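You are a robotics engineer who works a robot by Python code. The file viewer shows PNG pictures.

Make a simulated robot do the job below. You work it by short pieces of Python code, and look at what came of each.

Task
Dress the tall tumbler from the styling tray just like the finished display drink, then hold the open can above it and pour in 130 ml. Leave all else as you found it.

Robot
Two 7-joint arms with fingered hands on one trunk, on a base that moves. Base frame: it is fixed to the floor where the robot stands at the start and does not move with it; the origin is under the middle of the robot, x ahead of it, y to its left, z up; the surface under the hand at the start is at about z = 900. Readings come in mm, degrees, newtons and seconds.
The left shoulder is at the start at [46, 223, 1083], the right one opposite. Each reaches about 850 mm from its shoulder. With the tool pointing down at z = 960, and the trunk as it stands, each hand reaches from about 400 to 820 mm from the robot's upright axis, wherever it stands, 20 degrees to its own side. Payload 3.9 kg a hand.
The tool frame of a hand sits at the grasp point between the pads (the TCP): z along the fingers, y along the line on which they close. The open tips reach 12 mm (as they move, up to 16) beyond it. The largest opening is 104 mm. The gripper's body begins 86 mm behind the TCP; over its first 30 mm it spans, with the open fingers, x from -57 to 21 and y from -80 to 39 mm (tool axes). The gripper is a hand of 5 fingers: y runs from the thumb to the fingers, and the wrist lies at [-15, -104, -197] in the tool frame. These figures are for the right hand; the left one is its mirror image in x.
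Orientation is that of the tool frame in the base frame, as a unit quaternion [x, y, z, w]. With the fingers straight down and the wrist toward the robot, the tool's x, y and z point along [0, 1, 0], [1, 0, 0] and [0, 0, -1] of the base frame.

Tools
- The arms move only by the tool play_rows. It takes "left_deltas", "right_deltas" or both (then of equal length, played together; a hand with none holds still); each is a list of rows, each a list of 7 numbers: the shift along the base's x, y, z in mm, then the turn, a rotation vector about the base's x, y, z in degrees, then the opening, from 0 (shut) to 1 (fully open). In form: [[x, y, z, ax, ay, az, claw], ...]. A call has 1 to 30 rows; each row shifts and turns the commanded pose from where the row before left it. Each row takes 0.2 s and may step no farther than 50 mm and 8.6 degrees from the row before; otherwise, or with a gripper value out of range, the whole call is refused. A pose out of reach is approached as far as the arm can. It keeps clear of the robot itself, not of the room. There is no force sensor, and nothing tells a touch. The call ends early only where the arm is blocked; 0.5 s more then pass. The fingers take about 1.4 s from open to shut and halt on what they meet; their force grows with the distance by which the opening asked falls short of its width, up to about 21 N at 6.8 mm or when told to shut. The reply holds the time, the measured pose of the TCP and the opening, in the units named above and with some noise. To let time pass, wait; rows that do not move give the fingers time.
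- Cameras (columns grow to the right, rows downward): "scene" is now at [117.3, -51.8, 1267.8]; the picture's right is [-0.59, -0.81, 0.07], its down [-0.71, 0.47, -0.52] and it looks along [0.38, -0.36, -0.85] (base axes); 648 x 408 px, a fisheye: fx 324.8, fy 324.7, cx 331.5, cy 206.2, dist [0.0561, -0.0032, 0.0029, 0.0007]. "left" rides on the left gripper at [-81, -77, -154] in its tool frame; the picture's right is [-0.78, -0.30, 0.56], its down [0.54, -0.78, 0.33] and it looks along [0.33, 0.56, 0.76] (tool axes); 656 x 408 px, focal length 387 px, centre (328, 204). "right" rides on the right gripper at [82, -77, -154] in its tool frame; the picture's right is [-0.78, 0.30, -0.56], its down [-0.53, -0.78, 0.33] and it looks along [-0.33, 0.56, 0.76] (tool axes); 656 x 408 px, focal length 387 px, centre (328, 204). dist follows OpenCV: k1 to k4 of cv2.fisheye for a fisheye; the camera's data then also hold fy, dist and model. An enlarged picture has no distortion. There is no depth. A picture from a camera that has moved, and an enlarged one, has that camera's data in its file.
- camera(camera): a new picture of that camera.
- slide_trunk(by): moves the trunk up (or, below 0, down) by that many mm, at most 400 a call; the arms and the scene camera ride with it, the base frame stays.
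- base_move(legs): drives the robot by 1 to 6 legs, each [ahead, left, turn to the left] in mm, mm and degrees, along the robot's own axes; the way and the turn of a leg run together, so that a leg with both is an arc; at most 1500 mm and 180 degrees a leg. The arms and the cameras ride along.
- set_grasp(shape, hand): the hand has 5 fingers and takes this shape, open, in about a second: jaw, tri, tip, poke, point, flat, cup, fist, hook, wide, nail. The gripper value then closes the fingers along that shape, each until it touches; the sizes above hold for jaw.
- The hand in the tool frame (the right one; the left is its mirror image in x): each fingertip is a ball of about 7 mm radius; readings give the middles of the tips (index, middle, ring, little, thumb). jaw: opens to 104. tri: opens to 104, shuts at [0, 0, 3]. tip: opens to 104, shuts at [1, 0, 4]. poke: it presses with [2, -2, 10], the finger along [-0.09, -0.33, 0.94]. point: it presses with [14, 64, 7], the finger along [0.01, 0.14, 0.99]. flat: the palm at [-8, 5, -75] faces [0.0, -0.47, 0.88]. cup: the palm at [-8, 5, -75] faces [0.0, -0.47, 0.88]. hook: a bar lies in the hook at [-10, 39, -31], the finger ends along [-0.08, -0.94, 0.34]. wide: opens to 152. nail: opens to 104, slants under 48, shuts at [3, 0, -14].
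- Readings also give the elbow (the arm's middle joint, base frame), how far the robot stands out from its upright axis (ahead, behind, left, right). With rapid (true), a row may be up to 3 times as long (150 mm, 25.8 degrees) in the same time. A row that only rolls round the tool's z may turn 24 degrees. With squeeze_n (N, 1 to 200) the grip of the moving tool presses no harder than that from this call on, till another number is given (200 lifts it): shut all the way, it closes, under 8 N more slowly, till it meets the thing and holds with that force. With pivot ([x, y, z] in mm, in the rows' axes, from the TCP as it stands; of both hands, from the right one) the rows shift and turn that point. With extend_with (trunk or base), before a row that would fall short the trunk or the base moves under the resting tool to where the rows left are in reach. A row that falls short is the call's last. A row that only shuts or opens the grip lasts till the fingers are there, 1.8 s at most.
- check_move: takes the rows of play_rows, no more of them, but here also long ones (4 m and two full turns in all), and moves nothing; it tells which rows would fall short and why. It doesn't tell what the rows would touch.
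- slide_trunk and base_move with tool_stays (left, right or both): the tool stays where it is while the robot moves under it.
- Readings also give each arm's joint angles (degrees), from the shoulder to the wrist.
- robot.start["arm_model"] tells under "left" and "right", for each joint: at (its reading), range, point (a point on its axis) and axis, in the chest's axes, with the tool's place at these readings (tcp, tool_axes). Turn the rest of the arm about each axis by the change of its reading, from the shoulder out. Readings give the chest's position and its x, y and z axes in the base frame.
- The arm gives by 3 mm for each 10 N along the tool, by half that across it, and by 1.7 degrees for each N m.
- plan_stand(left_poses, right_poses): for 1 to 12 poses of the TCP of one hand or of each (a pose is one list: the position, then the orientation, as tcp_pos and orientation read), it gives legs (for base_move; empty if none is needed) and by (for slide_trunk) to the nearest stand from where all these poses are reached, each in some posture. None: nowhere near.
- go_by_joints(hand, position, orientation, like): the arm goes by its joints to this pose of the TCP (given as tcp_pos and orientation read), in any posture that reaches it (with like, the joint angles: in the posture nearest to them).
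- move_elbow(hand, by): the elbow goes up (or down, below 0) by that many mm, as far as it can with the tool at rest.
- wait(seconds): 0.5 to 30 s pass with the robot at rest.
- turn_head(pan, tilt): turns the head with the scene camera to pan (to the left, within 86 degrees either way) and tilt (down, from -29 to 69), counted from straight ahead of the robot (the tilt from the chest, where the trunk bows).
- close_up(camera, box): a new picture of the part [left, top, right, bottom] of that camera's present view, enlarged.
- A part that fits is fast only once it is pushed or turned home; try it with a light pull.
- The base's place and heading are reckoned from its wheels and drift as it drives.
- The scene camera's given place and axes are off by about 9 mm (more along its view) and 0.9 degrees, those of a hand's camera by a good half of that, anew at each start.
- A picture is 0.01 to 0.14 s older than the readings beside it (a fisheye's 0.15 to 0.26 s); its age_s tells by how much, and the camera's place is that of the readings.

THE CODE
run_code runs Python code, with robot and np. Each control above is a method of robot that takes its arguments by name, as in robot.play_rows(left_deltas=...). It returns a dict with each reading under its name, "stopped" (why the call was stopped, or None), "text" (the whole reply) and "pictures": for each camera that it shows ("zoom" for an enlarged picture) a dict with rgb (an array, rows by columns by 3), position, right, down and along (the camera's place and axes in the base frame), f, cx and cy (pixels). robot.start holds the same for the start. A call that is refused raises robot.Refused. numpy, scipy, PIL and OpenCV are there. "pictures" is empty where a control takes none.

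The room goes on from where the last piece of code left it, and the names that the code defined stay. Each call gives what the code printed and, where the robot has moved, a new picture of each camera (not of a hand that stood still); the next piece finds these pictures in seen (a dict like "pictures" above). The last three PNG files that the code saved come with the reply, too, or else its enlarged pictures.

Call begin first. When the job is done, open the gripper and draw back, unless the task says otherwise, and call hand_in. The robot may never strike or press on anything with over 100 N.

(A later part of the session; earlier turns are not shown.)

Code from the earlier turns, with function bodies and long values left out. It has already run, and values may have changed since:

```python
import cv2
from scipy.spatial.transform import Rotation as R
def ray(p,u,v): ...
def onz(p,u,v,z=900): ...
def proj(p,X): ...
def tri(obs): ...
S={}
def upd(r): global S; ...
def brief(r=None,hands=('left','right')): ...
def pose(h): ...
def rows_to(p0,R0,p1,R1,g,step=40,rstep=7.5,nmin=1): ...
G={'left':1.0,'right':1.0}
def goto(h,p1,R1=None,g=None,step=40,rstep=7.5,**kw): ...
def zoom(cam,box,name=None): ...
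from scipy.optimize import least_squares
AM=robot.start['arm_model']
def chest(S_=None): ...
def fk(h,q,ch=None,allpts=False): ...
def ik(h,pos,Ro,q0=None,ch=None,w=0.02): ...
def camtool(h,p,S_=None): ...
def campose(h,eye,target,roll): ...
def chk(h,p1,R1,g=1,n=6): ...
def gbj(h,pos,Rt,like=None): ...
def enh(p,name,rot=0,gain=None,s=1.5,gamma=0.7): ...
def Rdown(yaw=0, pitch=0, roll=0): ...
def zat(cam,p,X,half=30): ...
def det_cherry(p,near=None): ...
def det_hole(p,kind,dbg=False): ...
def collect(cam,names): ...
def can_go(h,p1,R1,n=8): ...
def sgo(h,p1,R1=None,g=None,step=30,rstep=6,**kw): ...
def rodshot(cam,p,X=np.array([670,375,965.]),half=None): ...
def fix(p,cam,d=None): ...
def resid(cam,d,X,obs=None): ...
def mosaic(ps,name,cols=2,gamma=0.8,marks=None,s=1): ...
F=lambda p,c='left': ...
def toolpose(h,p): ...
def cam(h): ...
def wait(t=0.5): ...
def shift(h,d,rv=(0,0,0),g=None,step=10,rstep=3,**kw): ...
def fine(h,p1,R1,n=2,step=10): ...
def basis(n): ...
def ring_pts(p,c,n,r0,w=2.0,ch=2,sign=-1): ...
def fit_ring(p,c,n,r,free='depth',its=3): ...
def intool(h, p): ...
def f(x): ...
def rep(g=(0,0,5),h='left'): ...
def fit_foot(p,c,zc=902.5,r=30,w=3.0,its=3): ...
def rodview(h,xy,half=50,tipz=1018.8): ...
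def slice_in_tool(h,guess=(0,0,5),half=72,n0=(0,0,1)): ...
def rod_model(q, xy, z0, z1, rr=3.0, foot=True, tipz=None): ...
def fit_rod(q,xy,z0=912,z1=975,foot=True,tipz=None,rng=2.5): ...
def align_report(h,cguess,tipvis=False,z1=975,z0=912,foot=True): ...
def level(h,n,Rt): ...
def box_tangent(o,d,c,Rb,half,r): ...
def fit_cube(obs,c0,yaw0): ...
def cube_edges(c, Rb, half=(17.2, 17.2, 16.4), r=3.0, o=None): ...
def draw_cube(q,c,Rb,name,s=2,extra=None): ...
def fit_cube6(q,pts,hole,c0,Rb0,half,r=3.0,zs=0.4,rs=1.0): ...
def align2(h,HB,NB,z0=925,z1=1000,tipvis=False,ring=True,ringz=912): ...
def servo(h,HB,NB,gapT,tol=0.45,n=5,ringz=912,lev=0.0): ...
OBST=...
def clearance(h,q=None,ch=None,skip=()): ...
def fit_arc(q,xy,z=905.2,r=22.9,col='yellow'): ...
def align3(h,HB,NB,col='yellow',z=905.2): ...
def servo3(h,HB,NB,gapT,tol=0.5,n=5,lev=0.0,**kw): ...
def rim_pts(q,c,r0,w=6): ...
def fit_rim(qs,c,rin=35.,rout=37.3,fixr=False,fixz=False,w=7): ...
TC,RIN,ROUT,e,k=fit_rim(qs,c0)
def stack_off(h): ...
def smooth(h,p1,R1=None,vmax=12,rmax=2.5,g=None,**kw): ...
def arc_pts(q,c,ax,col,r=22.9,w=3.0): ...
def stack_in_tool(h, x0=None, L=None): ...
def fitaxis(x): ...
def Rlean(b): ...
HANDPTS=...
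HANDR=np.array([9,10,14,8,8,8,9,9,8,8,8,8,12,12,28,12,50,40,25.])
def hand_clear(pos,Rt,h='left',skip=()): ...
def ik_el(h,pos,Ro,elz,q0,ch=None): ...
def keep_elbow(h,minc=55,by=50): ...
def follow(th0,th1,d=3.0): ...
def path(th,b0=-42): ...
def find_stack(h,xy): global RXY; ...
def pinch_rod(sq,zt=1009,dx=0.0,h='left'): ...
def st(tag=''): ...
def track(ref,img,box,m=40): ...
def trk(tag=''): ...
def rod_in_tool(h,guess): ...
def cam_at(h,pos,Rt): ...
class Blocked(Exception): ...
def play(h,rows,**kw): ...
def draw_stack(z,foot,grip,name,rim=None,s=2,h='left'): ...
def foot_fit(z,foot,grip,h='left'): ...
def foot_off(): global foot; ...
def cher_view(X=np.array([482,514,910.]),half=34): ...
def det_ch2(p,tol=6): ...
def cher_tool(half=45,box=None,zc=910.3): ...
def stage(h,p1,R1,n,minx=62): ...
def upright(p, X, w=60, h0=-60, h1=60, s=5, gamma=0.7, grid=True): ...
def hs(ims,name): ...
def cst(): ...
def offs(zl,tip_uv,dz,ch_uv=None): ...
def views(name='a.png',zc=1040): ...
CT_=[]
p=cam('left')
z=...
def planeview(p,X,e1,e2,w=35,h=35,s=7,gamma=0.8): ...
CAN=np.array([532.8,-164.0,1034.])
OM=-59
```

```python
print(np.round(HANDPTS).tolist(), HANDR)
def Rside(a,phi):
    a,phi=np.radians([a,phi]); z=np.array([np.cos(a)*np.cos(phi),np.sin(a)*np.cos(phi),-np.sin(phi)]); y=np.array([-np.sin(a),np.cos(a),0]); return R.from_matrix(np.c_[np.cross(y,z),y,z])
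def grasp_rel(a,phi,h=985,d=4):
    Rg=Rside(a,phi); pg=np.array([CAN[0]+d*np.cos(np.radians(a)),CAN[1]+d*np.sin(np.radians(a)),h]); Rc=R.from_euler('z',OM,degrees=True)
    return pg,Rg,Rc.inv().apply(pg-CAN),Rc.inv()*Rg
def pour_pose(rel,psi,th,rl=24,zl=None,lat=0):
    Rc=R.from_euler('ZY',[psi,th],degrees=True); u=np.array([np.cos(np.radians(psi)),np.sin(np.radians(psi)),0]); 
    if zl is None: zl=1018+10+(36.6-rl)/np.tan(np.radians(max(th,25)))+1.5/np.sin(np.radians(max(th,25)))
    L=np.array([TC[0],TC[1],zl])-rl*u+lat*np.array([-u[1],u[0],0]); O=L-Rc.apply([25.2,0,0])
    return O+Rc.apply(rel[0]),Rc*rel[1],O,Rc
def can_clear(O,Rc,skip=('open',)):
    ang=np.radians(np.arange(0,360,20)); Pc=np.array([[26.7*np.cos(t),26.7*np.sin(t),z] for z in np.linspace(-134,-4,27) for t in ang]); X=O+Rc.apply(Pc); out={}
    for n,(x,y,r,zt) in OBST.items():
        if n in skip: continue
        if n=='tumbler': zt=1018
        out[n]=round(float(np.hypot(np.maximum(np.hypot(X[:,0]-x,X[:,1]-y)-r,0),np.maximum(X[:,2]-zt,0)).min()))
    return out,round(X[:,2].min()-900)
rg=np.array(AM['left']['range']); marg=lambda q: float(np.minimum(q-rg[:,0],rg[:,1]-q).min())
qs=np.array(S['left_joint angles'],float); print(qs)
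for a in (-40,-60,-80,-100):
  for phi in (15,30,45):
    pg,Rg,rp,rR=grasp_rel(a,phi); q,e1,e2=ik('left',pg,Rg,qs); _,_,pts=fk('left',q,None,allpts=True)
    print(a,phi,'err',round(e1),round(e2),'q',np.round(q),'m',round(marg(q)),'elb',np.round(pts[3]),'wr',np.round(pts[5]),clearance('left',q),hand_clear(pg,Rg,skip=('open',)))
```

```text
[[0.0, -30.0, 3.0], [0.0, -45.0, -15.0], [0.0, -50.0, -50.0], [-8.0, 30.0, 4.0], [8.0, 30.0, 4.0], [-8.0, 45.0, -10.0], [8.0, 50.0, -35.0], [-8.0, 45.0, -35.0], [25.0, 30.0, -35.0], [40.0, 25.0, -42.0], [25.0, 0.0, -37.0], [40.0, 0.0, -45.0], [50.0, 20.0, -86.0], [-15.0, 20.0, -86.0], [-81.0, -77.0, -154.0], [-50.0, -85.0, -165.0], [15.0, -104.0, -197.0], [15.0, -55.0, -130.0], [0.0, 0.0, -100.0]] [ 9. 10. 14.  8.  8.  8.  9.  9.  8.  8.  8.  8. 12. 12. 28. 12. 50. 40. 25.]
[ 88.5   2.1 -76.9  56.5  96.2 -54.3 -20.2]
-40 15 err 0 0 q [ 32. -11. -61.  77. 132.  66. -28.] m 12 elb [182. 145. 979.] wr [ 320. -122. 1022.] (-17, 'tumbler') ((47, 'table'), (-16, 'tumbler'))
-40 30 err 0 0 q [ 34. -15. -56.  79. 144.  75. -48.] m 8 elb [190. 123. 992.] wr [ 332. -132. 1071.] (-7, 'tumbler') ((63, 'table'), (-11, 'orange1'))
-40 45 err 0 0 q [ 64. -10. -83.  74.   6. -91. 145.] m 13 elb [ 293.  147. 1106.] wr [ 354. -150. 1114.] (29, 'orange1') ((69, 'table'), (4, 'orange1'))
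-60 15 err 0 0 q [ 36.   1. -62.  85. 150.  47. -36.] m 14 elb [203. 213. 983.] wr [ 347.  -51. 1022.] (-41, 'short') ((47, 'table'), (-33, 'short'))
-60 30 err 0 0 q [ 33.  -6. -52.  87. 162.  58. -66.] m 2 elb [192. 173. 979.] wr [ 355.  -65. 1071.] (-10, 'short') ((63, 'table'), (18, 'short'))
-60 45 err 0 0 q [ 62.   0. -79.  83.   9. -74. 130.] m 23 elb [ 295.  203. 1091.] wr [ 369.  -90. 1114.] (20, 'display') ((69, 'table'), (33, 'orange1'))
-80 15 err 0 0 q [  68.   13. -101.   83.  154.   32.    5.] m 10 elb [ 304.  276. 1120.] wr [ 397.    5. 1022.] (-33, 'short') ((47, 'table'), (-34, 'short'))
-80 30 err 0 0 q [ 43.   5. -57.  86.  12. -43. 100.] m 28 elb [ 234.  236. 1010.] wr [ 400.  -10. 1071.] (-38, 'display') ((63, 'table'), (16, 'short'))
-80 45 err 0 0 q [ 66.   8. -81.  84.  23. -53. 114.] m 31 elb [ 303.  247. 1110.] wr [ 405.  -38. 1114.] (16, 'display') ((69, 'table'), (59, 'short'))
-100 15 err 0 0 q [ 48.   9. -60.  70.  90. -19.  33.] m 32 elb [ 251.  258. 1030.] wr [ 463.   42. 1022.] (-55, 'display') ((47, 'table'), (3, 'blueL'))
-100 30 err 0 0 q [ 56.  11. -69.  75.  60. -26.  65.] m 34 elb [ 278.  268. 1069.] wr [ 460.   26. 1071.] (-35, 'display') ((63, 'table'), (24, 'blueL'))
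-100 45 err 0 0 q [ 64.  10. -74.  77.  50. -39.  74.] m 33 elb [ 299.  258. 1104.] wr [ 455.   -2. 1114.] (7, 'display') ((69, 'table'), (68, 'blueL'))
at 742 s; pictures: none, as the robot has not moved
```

```python
def evalp(p,Rt,q0,elz=1240,skip=()):
    q,e=ik_el('left',p,Rt,elz,q0); _,_,pts=fk('left',q,None,allpts=True)
    return q,e,pts
for a,phi in ((-80,40),(-95,35)):
    pg,Rg,rp,rR=grasp_rel(a,phi,978); qg,e,pts=evalp(pg,Rg,qs,1200)
    print('GRASP',a,phi,round(e),np.round(qg),round(marg(qg)),'elb',np.round(pts[3]),clearance('left',qg),hand_clear(pg,Rg,skip=('open',)))
    for psi in (-30,-50,-70,-90,-110):
        q=qg
        for th in (0,30,55,80):
            p,Rt,O,Rc=pour_pose((rp,rR),psi,th,zl=1190 if th==0 else None,rl=60 if th==0 else 24); q,e,pts=evalp(p,Rt,q)
            cc=can_clear(O,Rc)
            print('  psi',psi,'th',th,'e',round(e),np.round(q),'m',round(marg(q)),'tcp',np.round(p),'wr',np.round(pts[5]),'elb',np.round(pts[3]),clearance('left',q),hand_clear(p,Rt,skip=('open',))[1],cc[0]['short'],cc[1])
```

```text
GRASP -80 40 0 [  84.    7. -109.   85.   19.  -40.  149.] 23 elb [ 329.  246. 1200.] (38, 'short') ((61, 'table'), (38, 'short'))
  psi -30 th 0 e 84 [  94.   -7.  -84.  136.   48. -115.  172.] m 0 tcp [ 195. -127. 1134.] wr [  96.  -36. 1274.] elb [ 327.  160. 1267.] (161, 'display') (79, 'tumbler') 146 156
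  psi -30 th 30 e 31 [  81.  -14.  -92.  119.   60. -115.  172.] m 0 tcp [ 204. -133. 1015.] wr [ 125. -112. 1213.] elb [ 314.  124. 1194.] (129, 'display') (13, 'tumbler') 131 36
  psi -30 th 55 e 0 [  89.  -17.  -90.  107.   89. -111.  169.] m 3 tcp [ 194. -127. 1024.] wr [ 163. -155. 1244.] elb [ 313.  108. 1240.] (154, 'tumbler') (28, 'tumbler') 131 61
  psi -30 th 80 e 0 [  91.  -19.  -90.   87.  108. -115.  152.] m 0 tcp [ 193. -127. 1043.] wr [ 244. -202. 1248.] elb [ 307.   95. 1247.] (150, 'tumbler') (28, 'tumbler') 129 107
  psi -50 th 0 e 21 [  94.   -5.  -87.  144.   42. -115.  172.] m 0 tcp [ 213. -105. 1134.] wr [  80.    1. 1259.] elb [ 329.  174. 1265.] (157, 'display') (79, 'tumbler') 119 156
  psi -50 th 30 e 0 [  90.   -7.  -98.  129.   58. -104.  166.] m 6 tcp [ 219. -114. 1015.] wr [ 122.  -59. 1209.] elb [ 328.  161. 1240.] (145, 'display') (13, 'tumbler') 107 36
  psi -50 th 55 e 0 [  90.  -11.  -90.  113.   82. -109.  148.] m 6 tcp [ 212. -105. 1024.] wr [ 173. -120. 1244.] elb [ 323.  143. 1240.] (150, 'display') (28, 'tumbler') 110 61
  psi -50 th 80 e 0 [  95.  -18.  -93.   90.  103. -115.  132.] m 0 tcp [ 212. -104. 1043.] wr [ 233. -192. 1248.] elb [ 309.  101. 1268.] (150, 'tumbler') (28, 'tumbler') 114 107
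  psi -70 th 0 e 30 [ 90.  18. -84. 144.  40. -83. 144.] m 0 tcp [ 237.  -91. 1134.] wr [ 160.   48. 1264.] elb [ 323.  303. 1242.] (133, 'display') (79, 'tumbler') 93 156
  psi -70 th 30 e 0 [ 90.   6. -98. 133.  52. -89. 140.] m 11 tcp [ 240. -101. 1015.] wr [ 167.  -16. 1209.] elb [ 333.  236. 1240.] (133, 'display') (13, 'tumbler') 75 36
  psi -70 th 55 e 0 [  90.   -4.  -90.  116.   75. -105.  125.] m 10 tcp [ 237.  -90. 1024.] wr [ 195.  -91. 1244.] elb [ 330.  179. 1240.] (141, 'display') (28, 'tumbler') 75 61
  psi -70 th 80 e 0 [  96.  -16.  -93.   94.   94. -115.  112.] m 0 tcp [ 236.  -89. 1043.] wr [ 226. -179. 1248.] elb [ 312.  110. 1273.] (150, 'tumbler') (28, 'tumbler') 80 107
  psi -90 th 0 e 0 [ 89.  36. -88. 141.  46. -49. 118.] m 3 tcp [ 265.  -85. 1134.] wr [ 225.  102. 1249.] elb [ 281.  400. 1240.] (134, 'display') (79, 'tumbler') 73 156
  psi -90 th 30 e 0 [ 90.  16. -97. 129.  54. -70. 111.] m 15 tcp [ 265.  -96. 1015.] wr [ 225.    9. 1209.] elb [ 326.  293. 1240.] (131, 'display') (13, 'tumbler') 37 36
  psi -90 th 55 e 0 [ 90.   2. -90. 116.  70. -97. 100.] m 18 tcp [ 265.  -85. 1024.] wr [ 225.  -71. 1244.] elb [ 333.  211. 1240.] (135, 'display') (28, 'tumbler') 26 61
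  psi -90 th 80 e 0 [  94.  -14.  -92.   98.   81. -115.   91.] m 0 tcp [ 265.  -84. 1043.] wr [ 225. -165. 1248.] elb [ 318.  123. 1263.] (150, 'tumbler') (28, 'tumbler') 32 107
  psi -110 th 0 e 1 [ 122.   28. -125.  123.   -5.    4.  172.] m 0 tcp [ 292.  -90. 1134.] wr [ 319.  100. 1249.] elb [ 263.  362. 1392.] (203, 'display') (79, 'tumbler') 62 156
  psi -110 th 30 e 0 [ 90.  19. -97. 119.  68. -56.  77.] m 25 tcp [ 289. -100. 1015.] wr [ 287.   12. 1209.] elb [ 321.  312. 1240.] (131, 'display') (13, 'tumbler') 12 36
  psi -110 th 55 e 0 [ 90.   5. -89. 113.  69. -88.  74.] m 27 tcp [ 293.  -89. 1024.] wr [ 260.  -63. 1244.] elb [ 333.  231. 1240.] (133, 'display') (28, 'tumbler') 0 61
  psi -110 th 80 e 0 [  89.  -12.  -89.  100.   68. -114.   69.] m 1 tcp [ 293.  -88. 1043.] wr [ 228. -151. 1248.] elb [ 322.  137. 1240.] (150, 'tumbler') (28, 'tumbler') 2 107
GRASP -95 35 0 [  84.   10. -112.   78.   15.  -16.  147.] 25 elb [ 328.  263. 1200.] (33, 'short') ((61, 'table'), (33, 'short'))
  psi -30 th 0 e 42 [  89.   -6.  -90.  144.   32. -115.  172.] m 0 tcp [ 194. -128. 1134.] wr [  76.   -1. 1243.] elb [ 328.  167. 1236.] (141, 'display') (76, 'tumbler') 146 156
  psi -30 th 30 e 0 [  77.   -8.  -94.  130.   48. -112.  172.] m 0 tcp [ 203. -133. 1015.] wr [ 106.  -59. 1202.] elb [ 317.  156. 1167.] (99, 'display') (6, 'tumbler') 131 36
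  psi -30 th 55 e 0 [ 89.  -7. -89. 117.  82. -97. 164.] m 8 tcp [ 193. -128. 1025.] wr [ 174.  -98. 1245.] elb [ 328.  163. 1240.] (145, 'display') (23, 'tumbler') 131 61
  psi -30 th 80 e 0 [  89.   -9.  -87.   97.  105. -103.  148.] m 12 tcp [ 193. -127. 1044.] wr [ 257. -146. 1257.] elb [ 325.  149. 1240.] (148, 'display') (28, 'tumbler') 129 107
  psi -50 th 0 e 41 [ 90.   3. -88. 144.  33. -99. 159.] m 0 tcp [ 211. -105. 1134.] wr [ 113.   15. 1252.] elb [ 333.  222. 1243.] (136, 'display') (76, 'tumbler') 119 156
  psi -50 th 30 e 0 [  90.    5. -100.  135.   50.  -85.  156.] m 9 tcp [ 219. -114. 1015.] wr [ 152.  -10. 1202.] elb [ 333.  229. 1240.] (133, 'display') (6, 'tumbler') 107 36
  psi -50 th 55 e 0 [ 90.   0. -89. 119.  80. -94. 139.] m 21 tcp [ 211. -105. 1025.] wr [ 203.  -71. 1245.] elb [ 333.  203. 1240.] (137, 'display') (23, 'tumbler') 110 61
  psi -50 th 80 e 0 [  89.   -9.  -87.   97.  101. -108.  127.] m 7 tcp [ 211. -105. 1044.] wr [ 264. -144. 1257.] elb [ 326.  152. 1240.] (147, 'display') (28, 'tumbler') 114 107
  psi -70 th 0 e 16 [ 90.  33. -91. 144.  35. -51. 133.] m 0 tcp [ 236.  -91. 1134.] wr [ 202.   95. 1238.] elb [ 290.  385. 1241.] (133, 'display') (76, 'tumbler') 93 156
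  psi -70 th 30 e 0 [ 90.  17. -99. 132.  54. -67. 126.] m 12 tcp [ 239. -101. 1015.] wr [ 212.   19. 1202.] elb [ 324.  298. 1240.] (131, 'display') (6, 'tumbler') 75 36
  psi -70 th 55 e 0 [ 90.   5. -89. 117.  80. -89. 112.] m 26 tcp [ 236.  -90. 1025.] wr [ 239.  -55. 1245.] elb [ 333.  233. 1240.] (133, 'display') (23, 'tumbler') 75 61
  psi -70 th 80 e 0 [  89.   -9.  -87.   95.   94. -111.  104.] m 4 tcp [ 235.  -90. 1044.] wr [ 272. -145. 1257.] elb [ 326.  153. 1240.] (147, 'display') (28, 'tumbler') 80 107
  psi -90 th 0 e 0 [ 89.  40. -91. 132.  72. -28.  86.] m 12 tcp [ 264.  -85. 1134.] wr [ 279.  114. 1235.] elb [ 269.  417. 1240.] (133, 'display') (76, 'tumbler') 73 156
  psi -90 th 30 e 0 [ 90.  22. -98. 122.  71. -53.  89.] m 22 tcp [ 264.  -96. 1015.] wr [ 279.   26. 1202.] elb [ 317.  325. 1240.] (131, 'display') (6, 'tumbler') 37 36
  psi -90 th 55 e 0 [ 89.   8. -89. 112.  82. -85.  85.] m 30 tcp [ 264.  -84. 1025.] wr [ 279.  -53. 1245.] elb [ 332.  246. 1240.] (132, 'display') (23, 'tumbler') 26 61
  psi -90 th 80 e 0 [  89.   -9.  -87.   94.   87. -112.   81.] m 3 tcp [ 264.  -84. 1044.] wr [ 279. -149. 1257.] elb [ 325.  150. 1240.] (148, 'display') (28, 'tumbler') 32 107
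  psi -110 th 0 e 0 [ 108.   30. -113.  111.  -16.   27.  172.] m 0 tcp [ 292.  -89. 1134.] wr [ 375.   93. 1234.] elb [ 288.  369. 1324.] (179, 'display') (76, 'tumbler') 62 156
  psi -110 th 30 e 1 [ 126.   -0. -138.  108.   -6.   16.  172.] m 0 tcp [ 288.  -99. 1015.] wr [ 345.   10. 1202.] elb [ 281.  208. 1422.] (147, 'short') (6, 'tumbler') 12 36
  psi -110 th 55 e 12 [ 146.  -23. -145.  104.   10.   26.  172.] m 0 tcp [ 292.  -88. 1025.] wr [ 322.  -50. 1245.] elb [ 186.   84. 1481.] (168, 'tumbler') (23, 'tumbler') 0 61
  psi -110 th 80 e 91 [ 153.  -23. -145.  105.    2.   35.  172.] m 0 tcp [ 292.  -88. 1044.] wr [ 318.  -51. 1285.] elb [ 154.   84. 1502.] (204, 'tumbler') (27, 'orange1') 2 107
at 742 s; pictures: none, as the robot has not moved
```

```python
A_,PHI=-97,33
pg,Rg,rp,rR=grasp_rel(A_,PHI,977,3); print(pg)
sgo('left',(545,-140,1150),step=20)
upd(robot.set_grasp(shape='jaw',hand='left')); G['left']=1.0
p0,R0=pose('left'); rv=(Rg*R0.inv()).as_rotvec(); p1=np.array([pg[0],pg[1]+5,1120])
for k in (0.33,0.66,1):
    r=sgo('left',p0+(p1-p0)*k,R.from_rotvec(rv*k)*R0,step=15,rstep=5)
    print(S['left_joint angles'],S['left_elbow'],clearance('left'),hand_clear(*pose('left')))
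    if r is None: break
```

```text
[ 532.43 -166.98  977.  ]
[88.7, 10.1, -78.0, 69.0, 94.5, -47.0, 11.2] [328.2, 259.4, 1240.8] (131, 'display') ((222, 'table'), (88, 'open'))
[85.9, 15.1, -82.3, 78.8, 83.3, -35.1, 47.6] [322.2, 289.8, 1220.9] (116, 'display') ((212, 'table'), (78, 'open'))
[78.5, 16.6, -78.7, 86.5, 57.0, -34.9, 92.1] [317.7, 295.8, 1184.5] (80, 'display') ((204, 'table'), (70, 'open'))
at 750 s; pictures: scene, left
```

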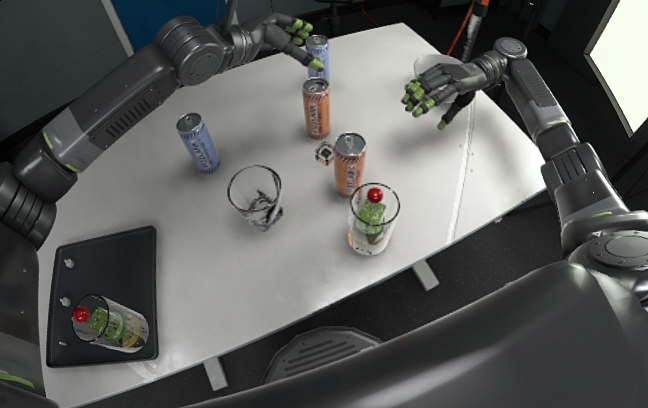

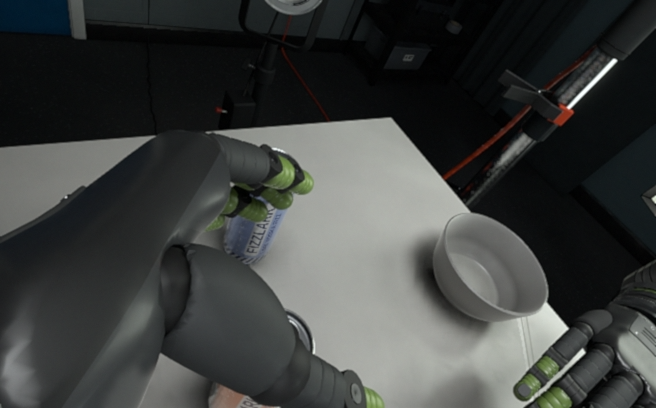

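```python
def lstat(skip=('open',)): print('tcp',S['left_tcp_pos'],'J',S['left_joint angles'],'elb',S['left_elbow'],clearance('left',skip=skip),hand_clear(*pose('left'),skip=skip),'w',S['left_grip_width'])
for zz in (1085,1050,1020):
    if S['left_elbow'][2]<1190: upd(robot.move_elbow(hand='left',by=1205-S['left_elbow'][2]))
    sgo('left',(pg[0],pg[1],zz),Rg,step=8); lstat()
pl=cam('left'); pr=cam('right'); ps=cam('scene')
z1=zat('scene',ps,np.array([520,-160,1000.]),50)
mosaic([z1],'a.png',1)
```

```text
tcp [532.8, -167.4, 1083.9] J [79.8, 16.0, -85.8, 85.0, 53.9, -29.2, 97.4] elb [319.6, 291.9, 1182.0] (78, 'display') ((165, 'table'), (98, 'orange1')) w 95.1
tcp [531.8, -167.8, 1049.2] J [79.3, 15.6, -91.5, 83.4, 48.8, -23.9, 103.2] elb [316.3, 292.9, 1178.9] (76, 'display') ((131, 'table'), (83, 'orange1')) w 95.1
tcp [533.2, -167.7, 1019.0] J [80.9, 14.5, -99.3, 81.0, 41.0, -17.5, 114.9] elb [318.4, 284.9, 1181.6] (60, 'blueL') ((100, 'table'), (59, 'blueL')) w 95.1
at 759 s; pictures: scene, left, a.png
```

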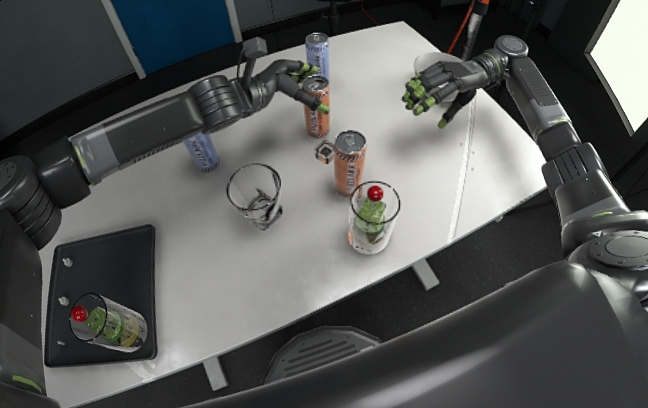

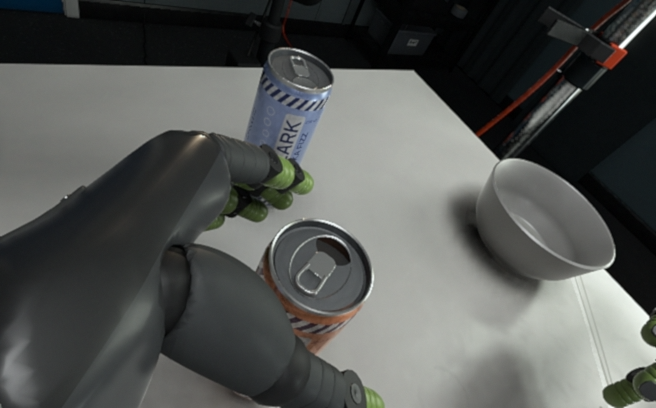

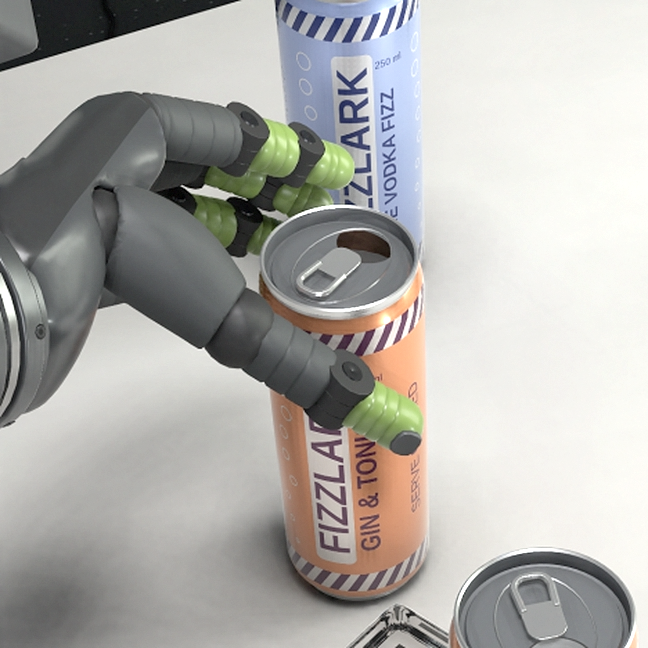

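```python
play('left',[[0,0,0,0,0,0,1.0]]*2,squeeze_n=12)
def lidview(X,half=62):
    p=cam('left'); z=zat('left',F(p),X,half); return z,planeview(F(z),X,[1,0,0],[0,1,0])
z,i1=lidview(CAN)
upd(robot.move_elbow(hand='left',by=15))
sgo('left',(pg[0],pg[1],995),Rg,step=6); lstat()
z,i2=lidview(CAN,70)
hs([i1,i2],'a.png')
```

```text
tcp [530.7, -165.9, 995.4] J [80.2, 13.9, -101.9, 80.0, 34.7, -15.9, 120.9] elb [318.2, 280.9, 1175.4] (45, 'blueL') ((77, 'table'), (46, 'blueL')) w 95.1
at 764 s; pictures: scene, left, a.png
```

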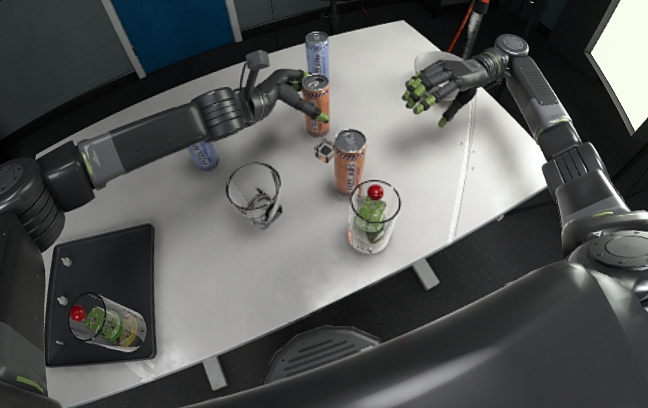

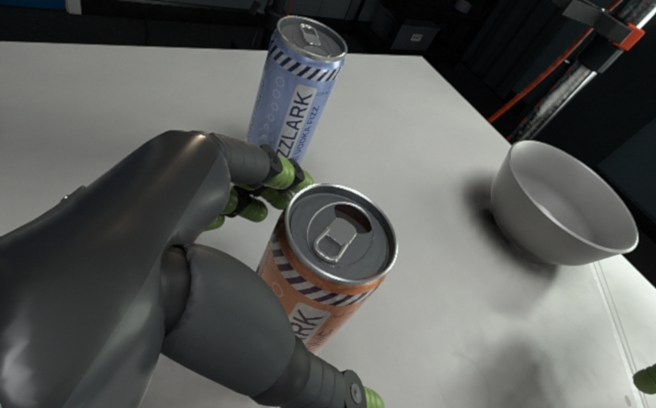

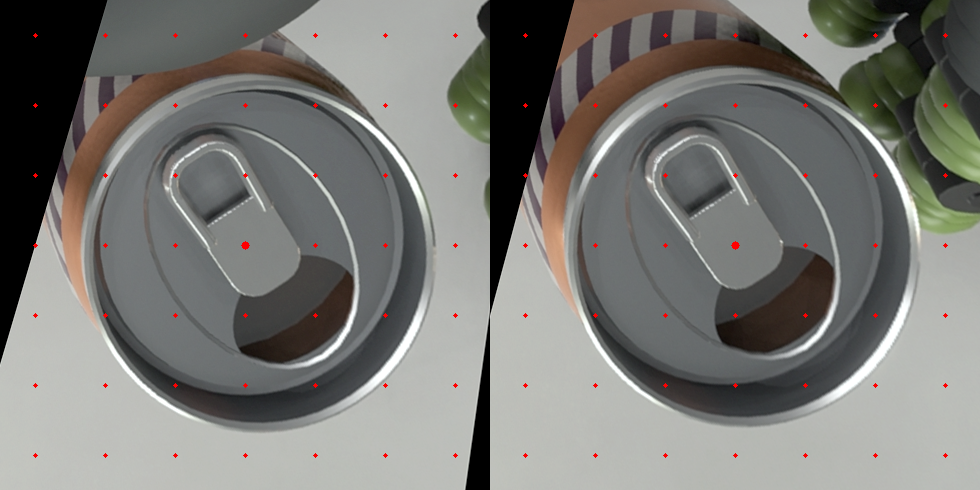

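```python
o=F(z)['position']; c=np.array([532.8+1.1,-164.1])
for px in [(230,323),(280,298),(320,257)]:
    X=np.array([532.8+(px[0]-245)/7,-164-(px[1]-245)/7,1034]); d=X-o
    a=d[:2]@d[:2]; b=2*d[:2]@(o[:2]-c); 
    print([round(float((o+d*(-b+np.sqrt(b*b-4*a*((o[:2]-c)@(o[:2]-c)-r*r)))/(2*a))[2]),1) for r in (25.5,26.5)])
CAN=np.array([534,-164.4,1034.]); pg,Rg,rp,rR=grasp_rel(A_,PHI,977,3)
upd(robot.move_elbow(hand='left',by=10))
sgo('left',pg,Rg,step=5); lstat()
z,i2=lidview(CAN,80)
ps=cam('scene'); z1=zat('scene',ps,np.array([520,-160,990.]),45)
hs([i2,z1['rgb']],'a.png'); print(S['left_fingertips'])
```

```text
[1017.6, 1016.5]
[1017.1, 1016.2]
[1017.0, 1016.0]
tcp [534.1, -166.3, 976.0] J [77.9, 13.0, -102.3, 77.3, 30.1, -14.0, 123.6] elb [316.8, 277.8, 1166.1] (31, 'short') ((58, 'table'), (31, 'short')) w 95.1
[[-5.8, 58.8, 2.4], [11.2, 58.6, 3.6], [28.0, 59.4, -0.6], [42.6, 57.5, -18.7], [0.2, -60.2, 0.8]]
at 768 s; pictures: scene, left, a.png
```

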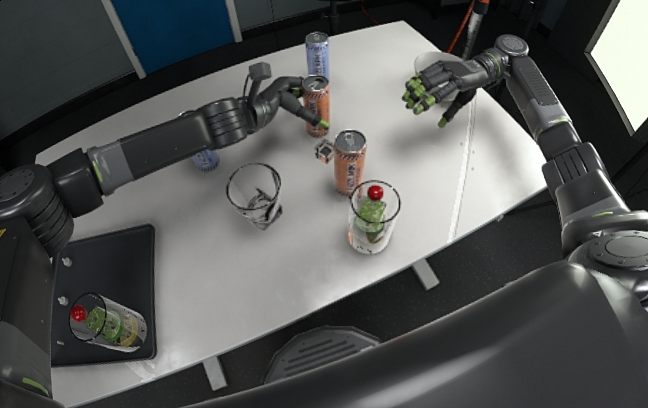

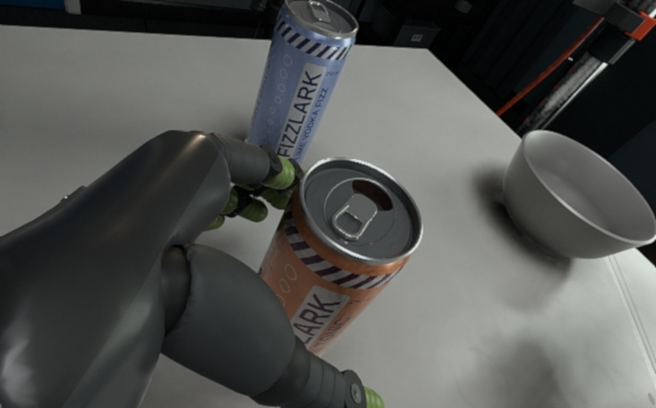

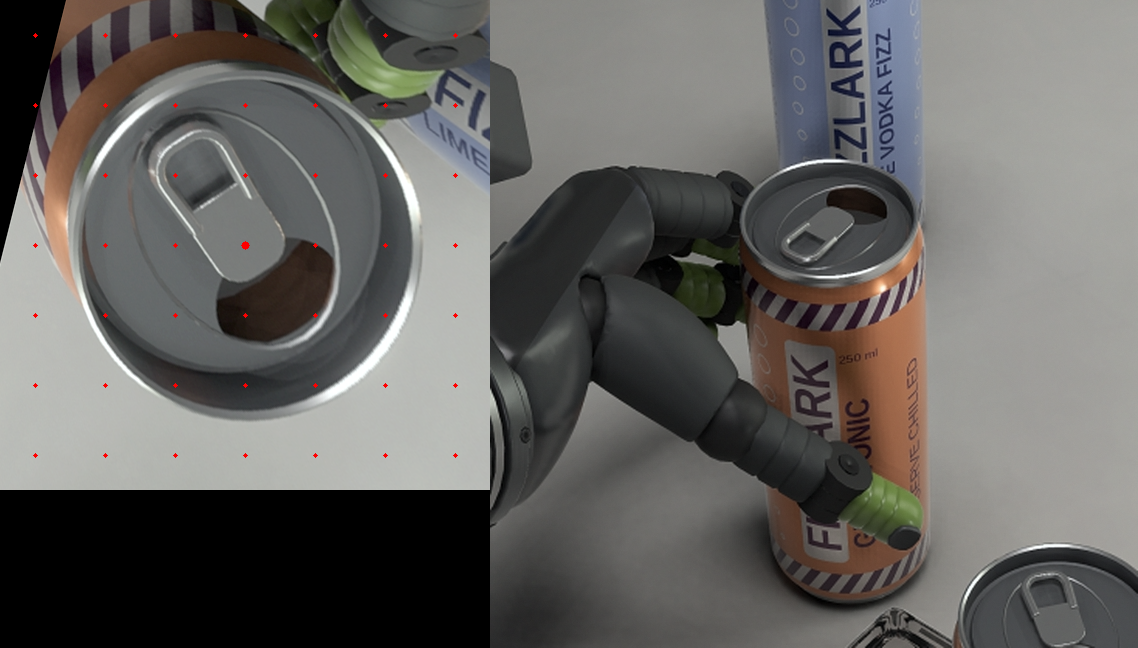

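```python
PG0=pose('left'); CAN0=np.array([534.4,-163.7,1034.])
LB=[270,130,460,290]
z0=zoom('left',LB)
play('left',[[0,0,0,0,0,0,0.8],[0,0,0,0,0,0,0.65]],squeeze_n=4); print(S['left_grip_width'],S['left_fingertips'])
play('left',[[0,0,0,0,0,0,0.0]],squeeze_n=4); wait(0.5); print(S['left_grip_width'],S['left_fingertips'])
z1=zoom('left',LB)
play('left',[[0,0,0,0,0,0,0.0]]*3,squeeze_n=14); wait(0.7); print(S['left_grip_width'],S['left_fingertips'])
z2=zoom('left',LB); lstat()
hs([planeview(F(z),CAN0,[1,0,0],[0,1,0]) for z in (z0,z1,z2)],'a.png')
```

```text
67.9 [[-5.8, 40.9, 3.9], [10.8, 41.4, 3.1], [27.0, 42.2, 0.0], [42.1, 41.3, -11.4], [0.2, -42.1, 3.0]]
46.5 [[-5.5, 28.0, 3.5], [11.2, 29.7, 4.3], [27.5, 28.2, 0.0], [43.7, 42.5, -13.0], [0.2, -31.7, 3.3]]
43.2 [[-6.1, 26.6, 4.0], [11.1, 28.7, 3.9], [27.3, 26.8, -0.3], [43.1, 36.7, -11.4], [-1.5, -28.7, 3.6]]
tcp [533.9, -167.7, 977.7] J [77.8, 12.9, -102.2, 77.1, 30.3, -13.6, 123.6] elb [316.1, 275.8, 1166.8] (31, 'short') ((59, 'table'), (32, 'short')) w 43.2
at 777 s; pictures: scene, left, a.png
```

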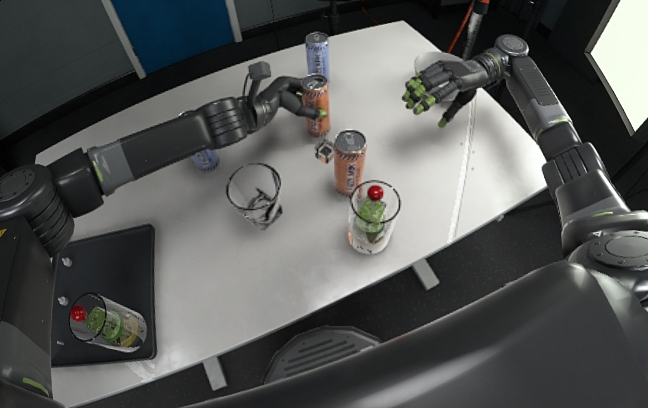

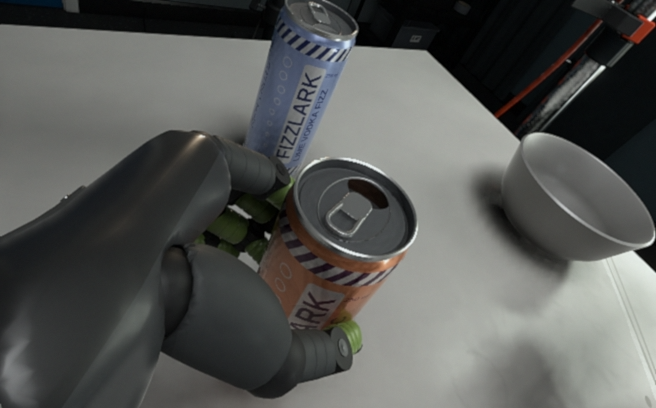

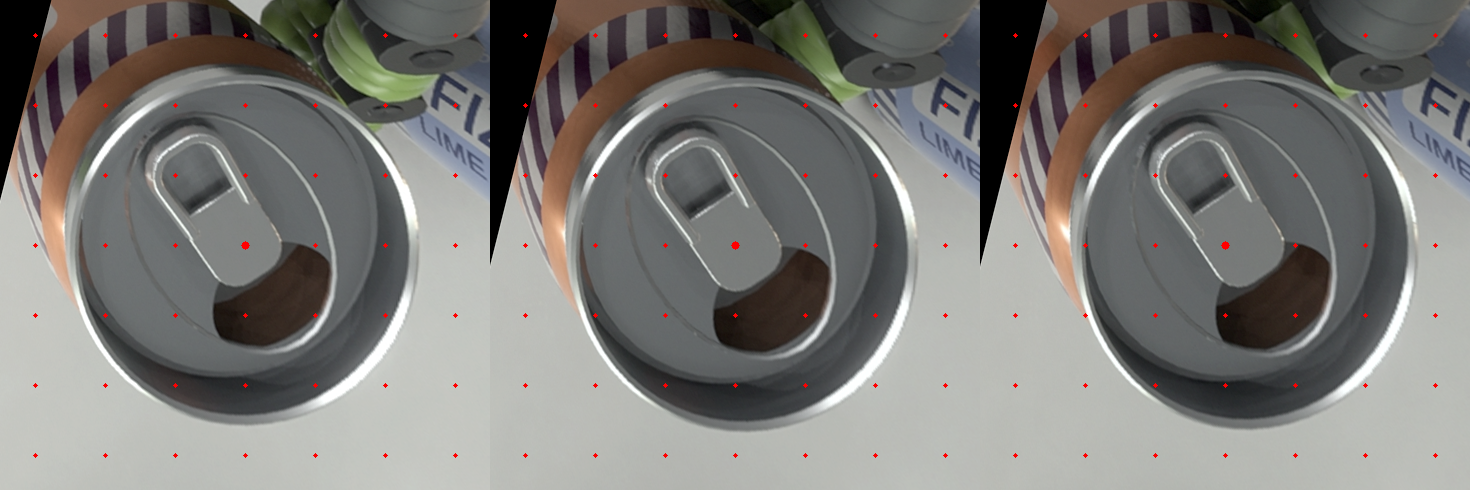

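```python
zA=zoom('left',LB); 
shift('left',[0,0,15],step=2.5); wait(0.5); zB=zoom('left',LB); print(S['left_grip_width'],S['left_fingertips']); wait(3); zC=zoom('left',LB); print(S['left_grip_width'],S['left_fingertips']); lstat()
# lid plane in the tool frame, as at the grasp
t0,R0=toolpose('left',zA)
LID_T=R0.inv().apply(np.array([534.4+2.5,-163.7,1034])-t0); EX_T=R0.inv().apply([1,0,0]); EY_T=R0.inv().apply([0,1,0]); EZ_T=R0.inv().apply([0,0,1])
hs([planeview(intool('left',z),LID_T,EX_T,EY_T) for z in (zA,zB,zC)],'a.png')
ps=cam('scene'); z1=zat('scene',ps,np.array([520,-160,995.]),45); mosaic([z1],'b.png',1)
```

```text
42.7 [[-6.1, 26.6, 4.0], [11.1, 28.7, 3.9], [27.3, 26.8, -0.3], [43.2, 36.3, -11.9], [-2.3, -28.7, 2.1]]
39.1 [[-6.0, 22.6, 2.7], [11.0, 27.1, 3.9], [28.2, 26.2, 0.3], [43.9, 32.1, -11.7], [0.4, -27.3, 2.4]]
tcp [534.1, -166.8, 993.0] J [80.2, 13.3, -102.8, 78.5, 32.5, -14.3, 123.6] elb [322.1, 277.7, 1177.0] (42, 'blueL') ((74, 'table'), (42, 'blueL')) w 39.1
at 782 s; pictures: scene, left, a.png, b.png
```

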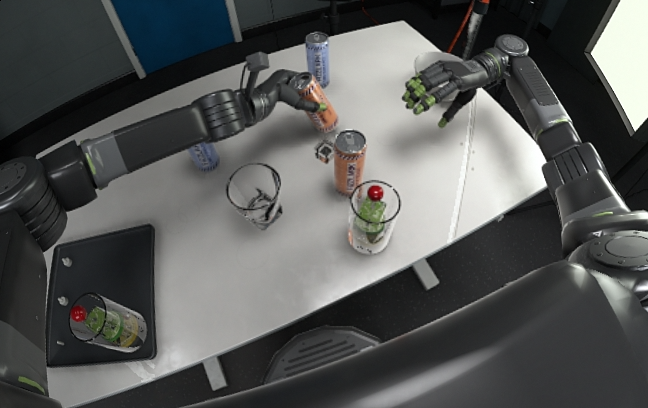

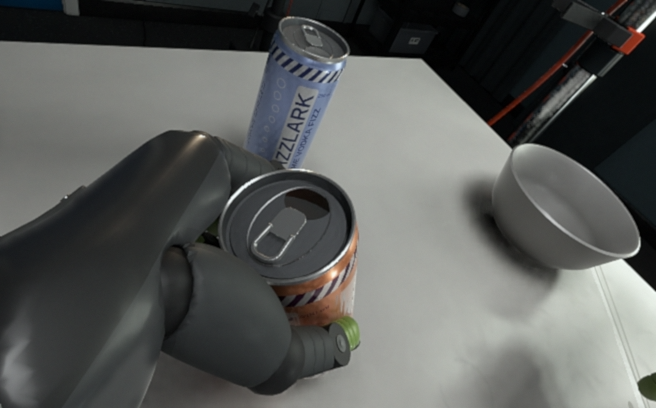

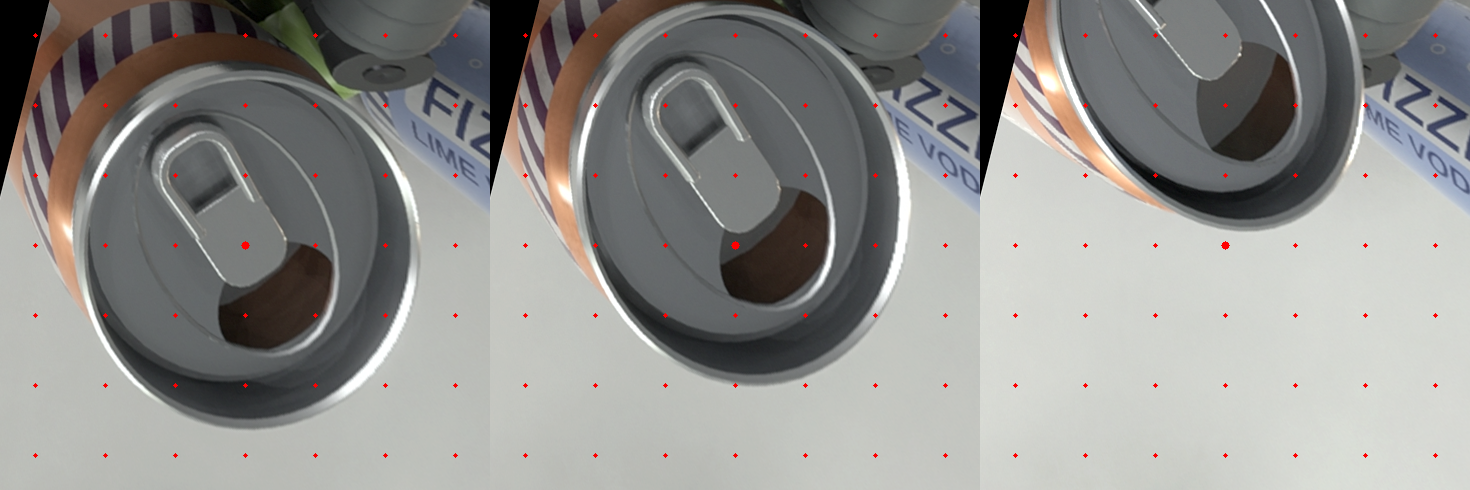

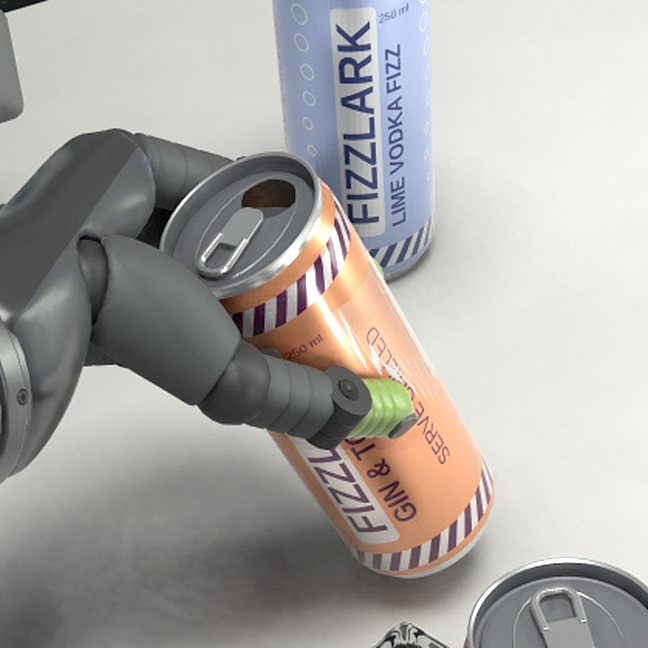

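```python
LB2=[190,140,420,345]
zD=zoom('left',LB2); zr=zoom('right',[300,150,520,340]); ps=cam('scene'); z1=zat('scene',ps,np.array([520,-160,995.]),45)
mosaic([zD,z1,zC,zr],'a.png',2)
```

```text
at 782 s; pictures: a.png
```

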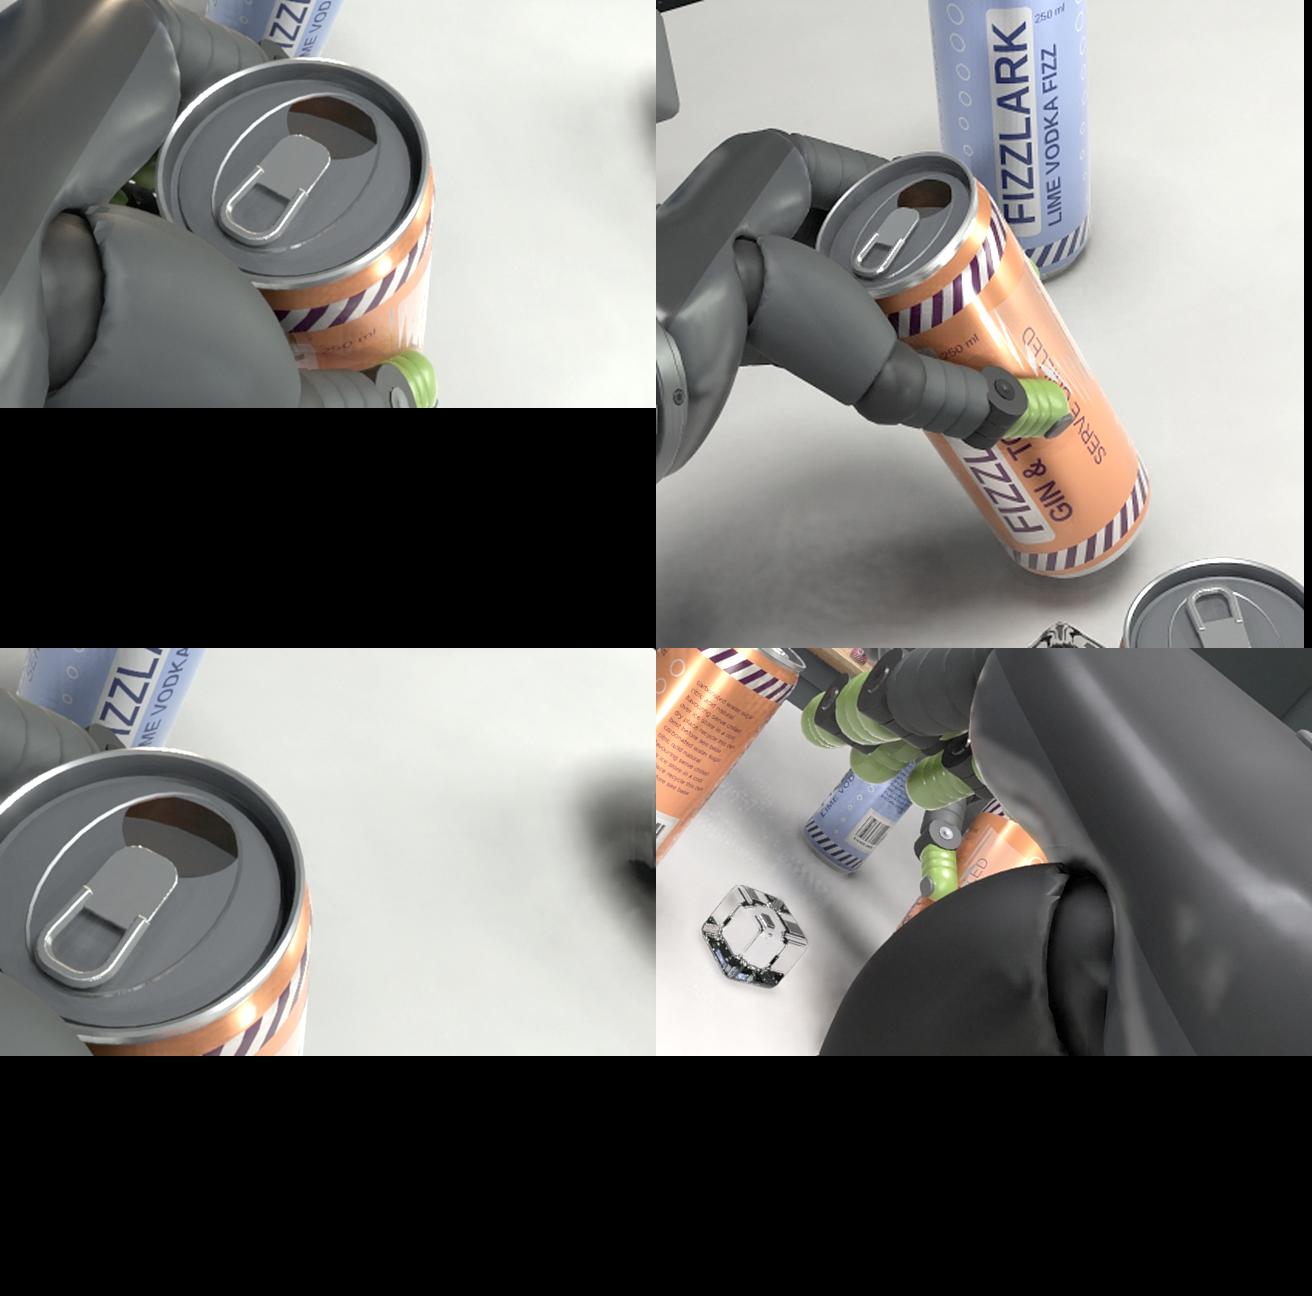

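```python
def fit_circle3d(q,pts,c0,n0,r=25.2):
    D=np.array([ray(q,u,v)[1] for u,v in pts]); o=q['position']
    def f(x):
        n=R.from_rotvec(x[3:6]).apply(n0); X=o+D*(((x[:3]-o)@n)/(D@n))[:,None]
        return np.r_[np.linalg.norm(X-x[:3],axis=1)-r,(x[3:6]@n0)*10]
    s=least_squares(f,np.r_[c0,0,0,0]); return s.x[:3],R.from_rotvec(s.x[3:6]).apply(n0),np.abs(s.fun).max()
pts=[(159,165),(175,115),(200,88),(250,63),(300,58),(350,68),(395,95),(420,130),(427,170),(413,213),(383,249),(339,273),(290,284)]
c,n,e=fit_circle3d(F(zD),pts,np.array([537,-140,1040.]),np.array([0.05,0.4,0.91])/np.linalg.norm([0.05,0.4,0.91]))
print(np.round(c,1),np.round(n,3),e,np.degrees(np.arccos(n[2])))
# scene: lid centre and bottom centre, with the offset taken from the upright can
def draw_can(p,c,n,off=np.zeros(3),gamma=0.8):
    a=p['rgb'].astype(float)/255; a=np.ascontiguousarray((np.clip(a/np.percentile(a,99),0,1)**gamma*255).astype(np.uint8))
    e1=np.cross(n,[1,0,0]); e1/=np.linalg.norm(e1); e2=np.cross(n,e1)
    for zz,r in ((0,25.2),(-13,26.65),(-127,26.65),(-134,23.5)):
        for t in np.radians(np.arange(0,360,8)):
            u,v=proj(p,c+off+n*zz+r*(np.cos(t)*e1+np.sin(t)*e2)); cv2.circle(a,(int(u),int(v)),1,(0,255,0),-1)
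    return a
o,d=ray(z1,897-656,225); off=o+d*((c-o)@d)-c; print(off)
hs([draw_can(F(zD),c,n),draw_can(z1,c,n,off)],'a.png')
```

```text
[ 543.5 -139.7 1037.8] [0.03 0.32 0.95] 0.3731775222005389 18.448533668578033
[-7.73 -1.46 -9.02]
at 782 s; pictures: a.png
```

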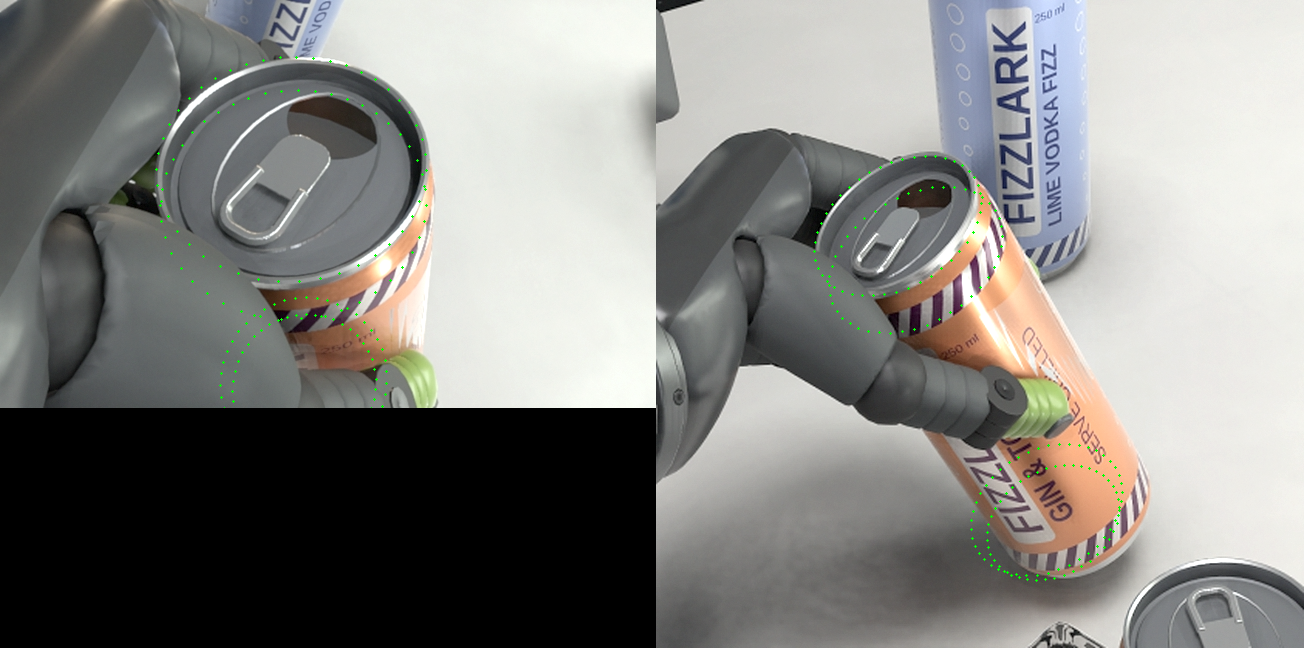

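```python
def circ_res(q,pts,c,n,r):
    D=np.array([ray(q,u,v)[1] for u,v in pts]); o=q['position']; X=o+D*(((c-o)@n)/(D@n))[:,None]; return np.linalg.norm(X-c,axis=1)-r
def sil_res(q,pts,c,n,r=26.65):
    D=np.array([ray(q,u,v)[1] for u,v in pts]); m=np.cross(D,n); m/=np.linalg.norm(m,axis=1)[:,None]; return np.abs(m@(c-q['position']))-r
sp=lambda L:[(u-656,v) for u,v in L]
lidS=sp([(816,240),(828,200),(860,170),(900,155),(940,153),(968,170),(979,200),(968,240),(935,275),(895,294)])
silS=sp([(1000,203),(1060,300),(1110,395),(1146,470),(930,440),(965,495),(1003,553)])
botS=sp([(1030,573),(1065,578),(1100,568),(1130,545)])
silL=[(434,215),(430,280),(425,345)]
qD=F(zD)
def f(x):
    c=x[:3]; n=np.array([x[3],x[4],1]); n/=np.linalg.norm(n); off=x[5:8]
    return np.r_[circ_res(qD,pts[:9],c,n,25.2),circ_res(qD,pts[9:],c-n*1,n,25.2),sil_res(qD,silL,c,n)*2,circ_res(z1,lidS,c+off,n,25.2),sil_res(z1,silS,c+off,n),circ_res(z1,botS,c+off-n*132,n,24.5)*0.3,(off-[-7,-1,-8])*0.05]
s=least_squares(f,np.r_[c,0.03,0.4,off]); c=s.x[:3]; n=np.array([s.x[3],s.x[4],1]); n/=np.linalg.norm(n); off=s.x[5:8]
print(np.round(c,1),np.round(n,3),np.degrees(np.arccos(n[2])),np.round(off,1),np.round(s.fun,1))
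t,Rt=pose('left'); print('lid in tool',np.round(Rt.inv().apply(c-t),1),'axis in tool',np.round(Rt.inv().apply(n),3),'TCP below lid',(c-t)@n,'bottom',c-134*n)
hs([draw_can(F(zD),c,n),draw_can(z1,c,n,off)],'a.png')
```

```text
[ 542.1 -138.5 1039.7] [0.05 0.39 0.92] 22.997391150993735 [-26.8   3.2   6.3] [-0.2  0.7  0.8  0.2 -0.8 -1.4 -1.2 -0.8 -0.4 -0.7 -0.8 -1.  -0.8  0.2  1.   1.5 -1.   1.9  1.7 -0.3 -0.8 -0.9  0.3  1.6  1.3 -0.   0.6  1.4  0.1
 -1.9 -1.1 -0.   0.9  0.1 -0.6 -0.7 -0.7 -1.   0.2  0.7]
lid in tool [-23.5   4.5 -49.7] axis in tool [-0.56  0.   -0.83] TCP below lid 54.35690315321941 bottom [ 535.52 -190.47  916.37]
at 782 s; pictures: a.png
```

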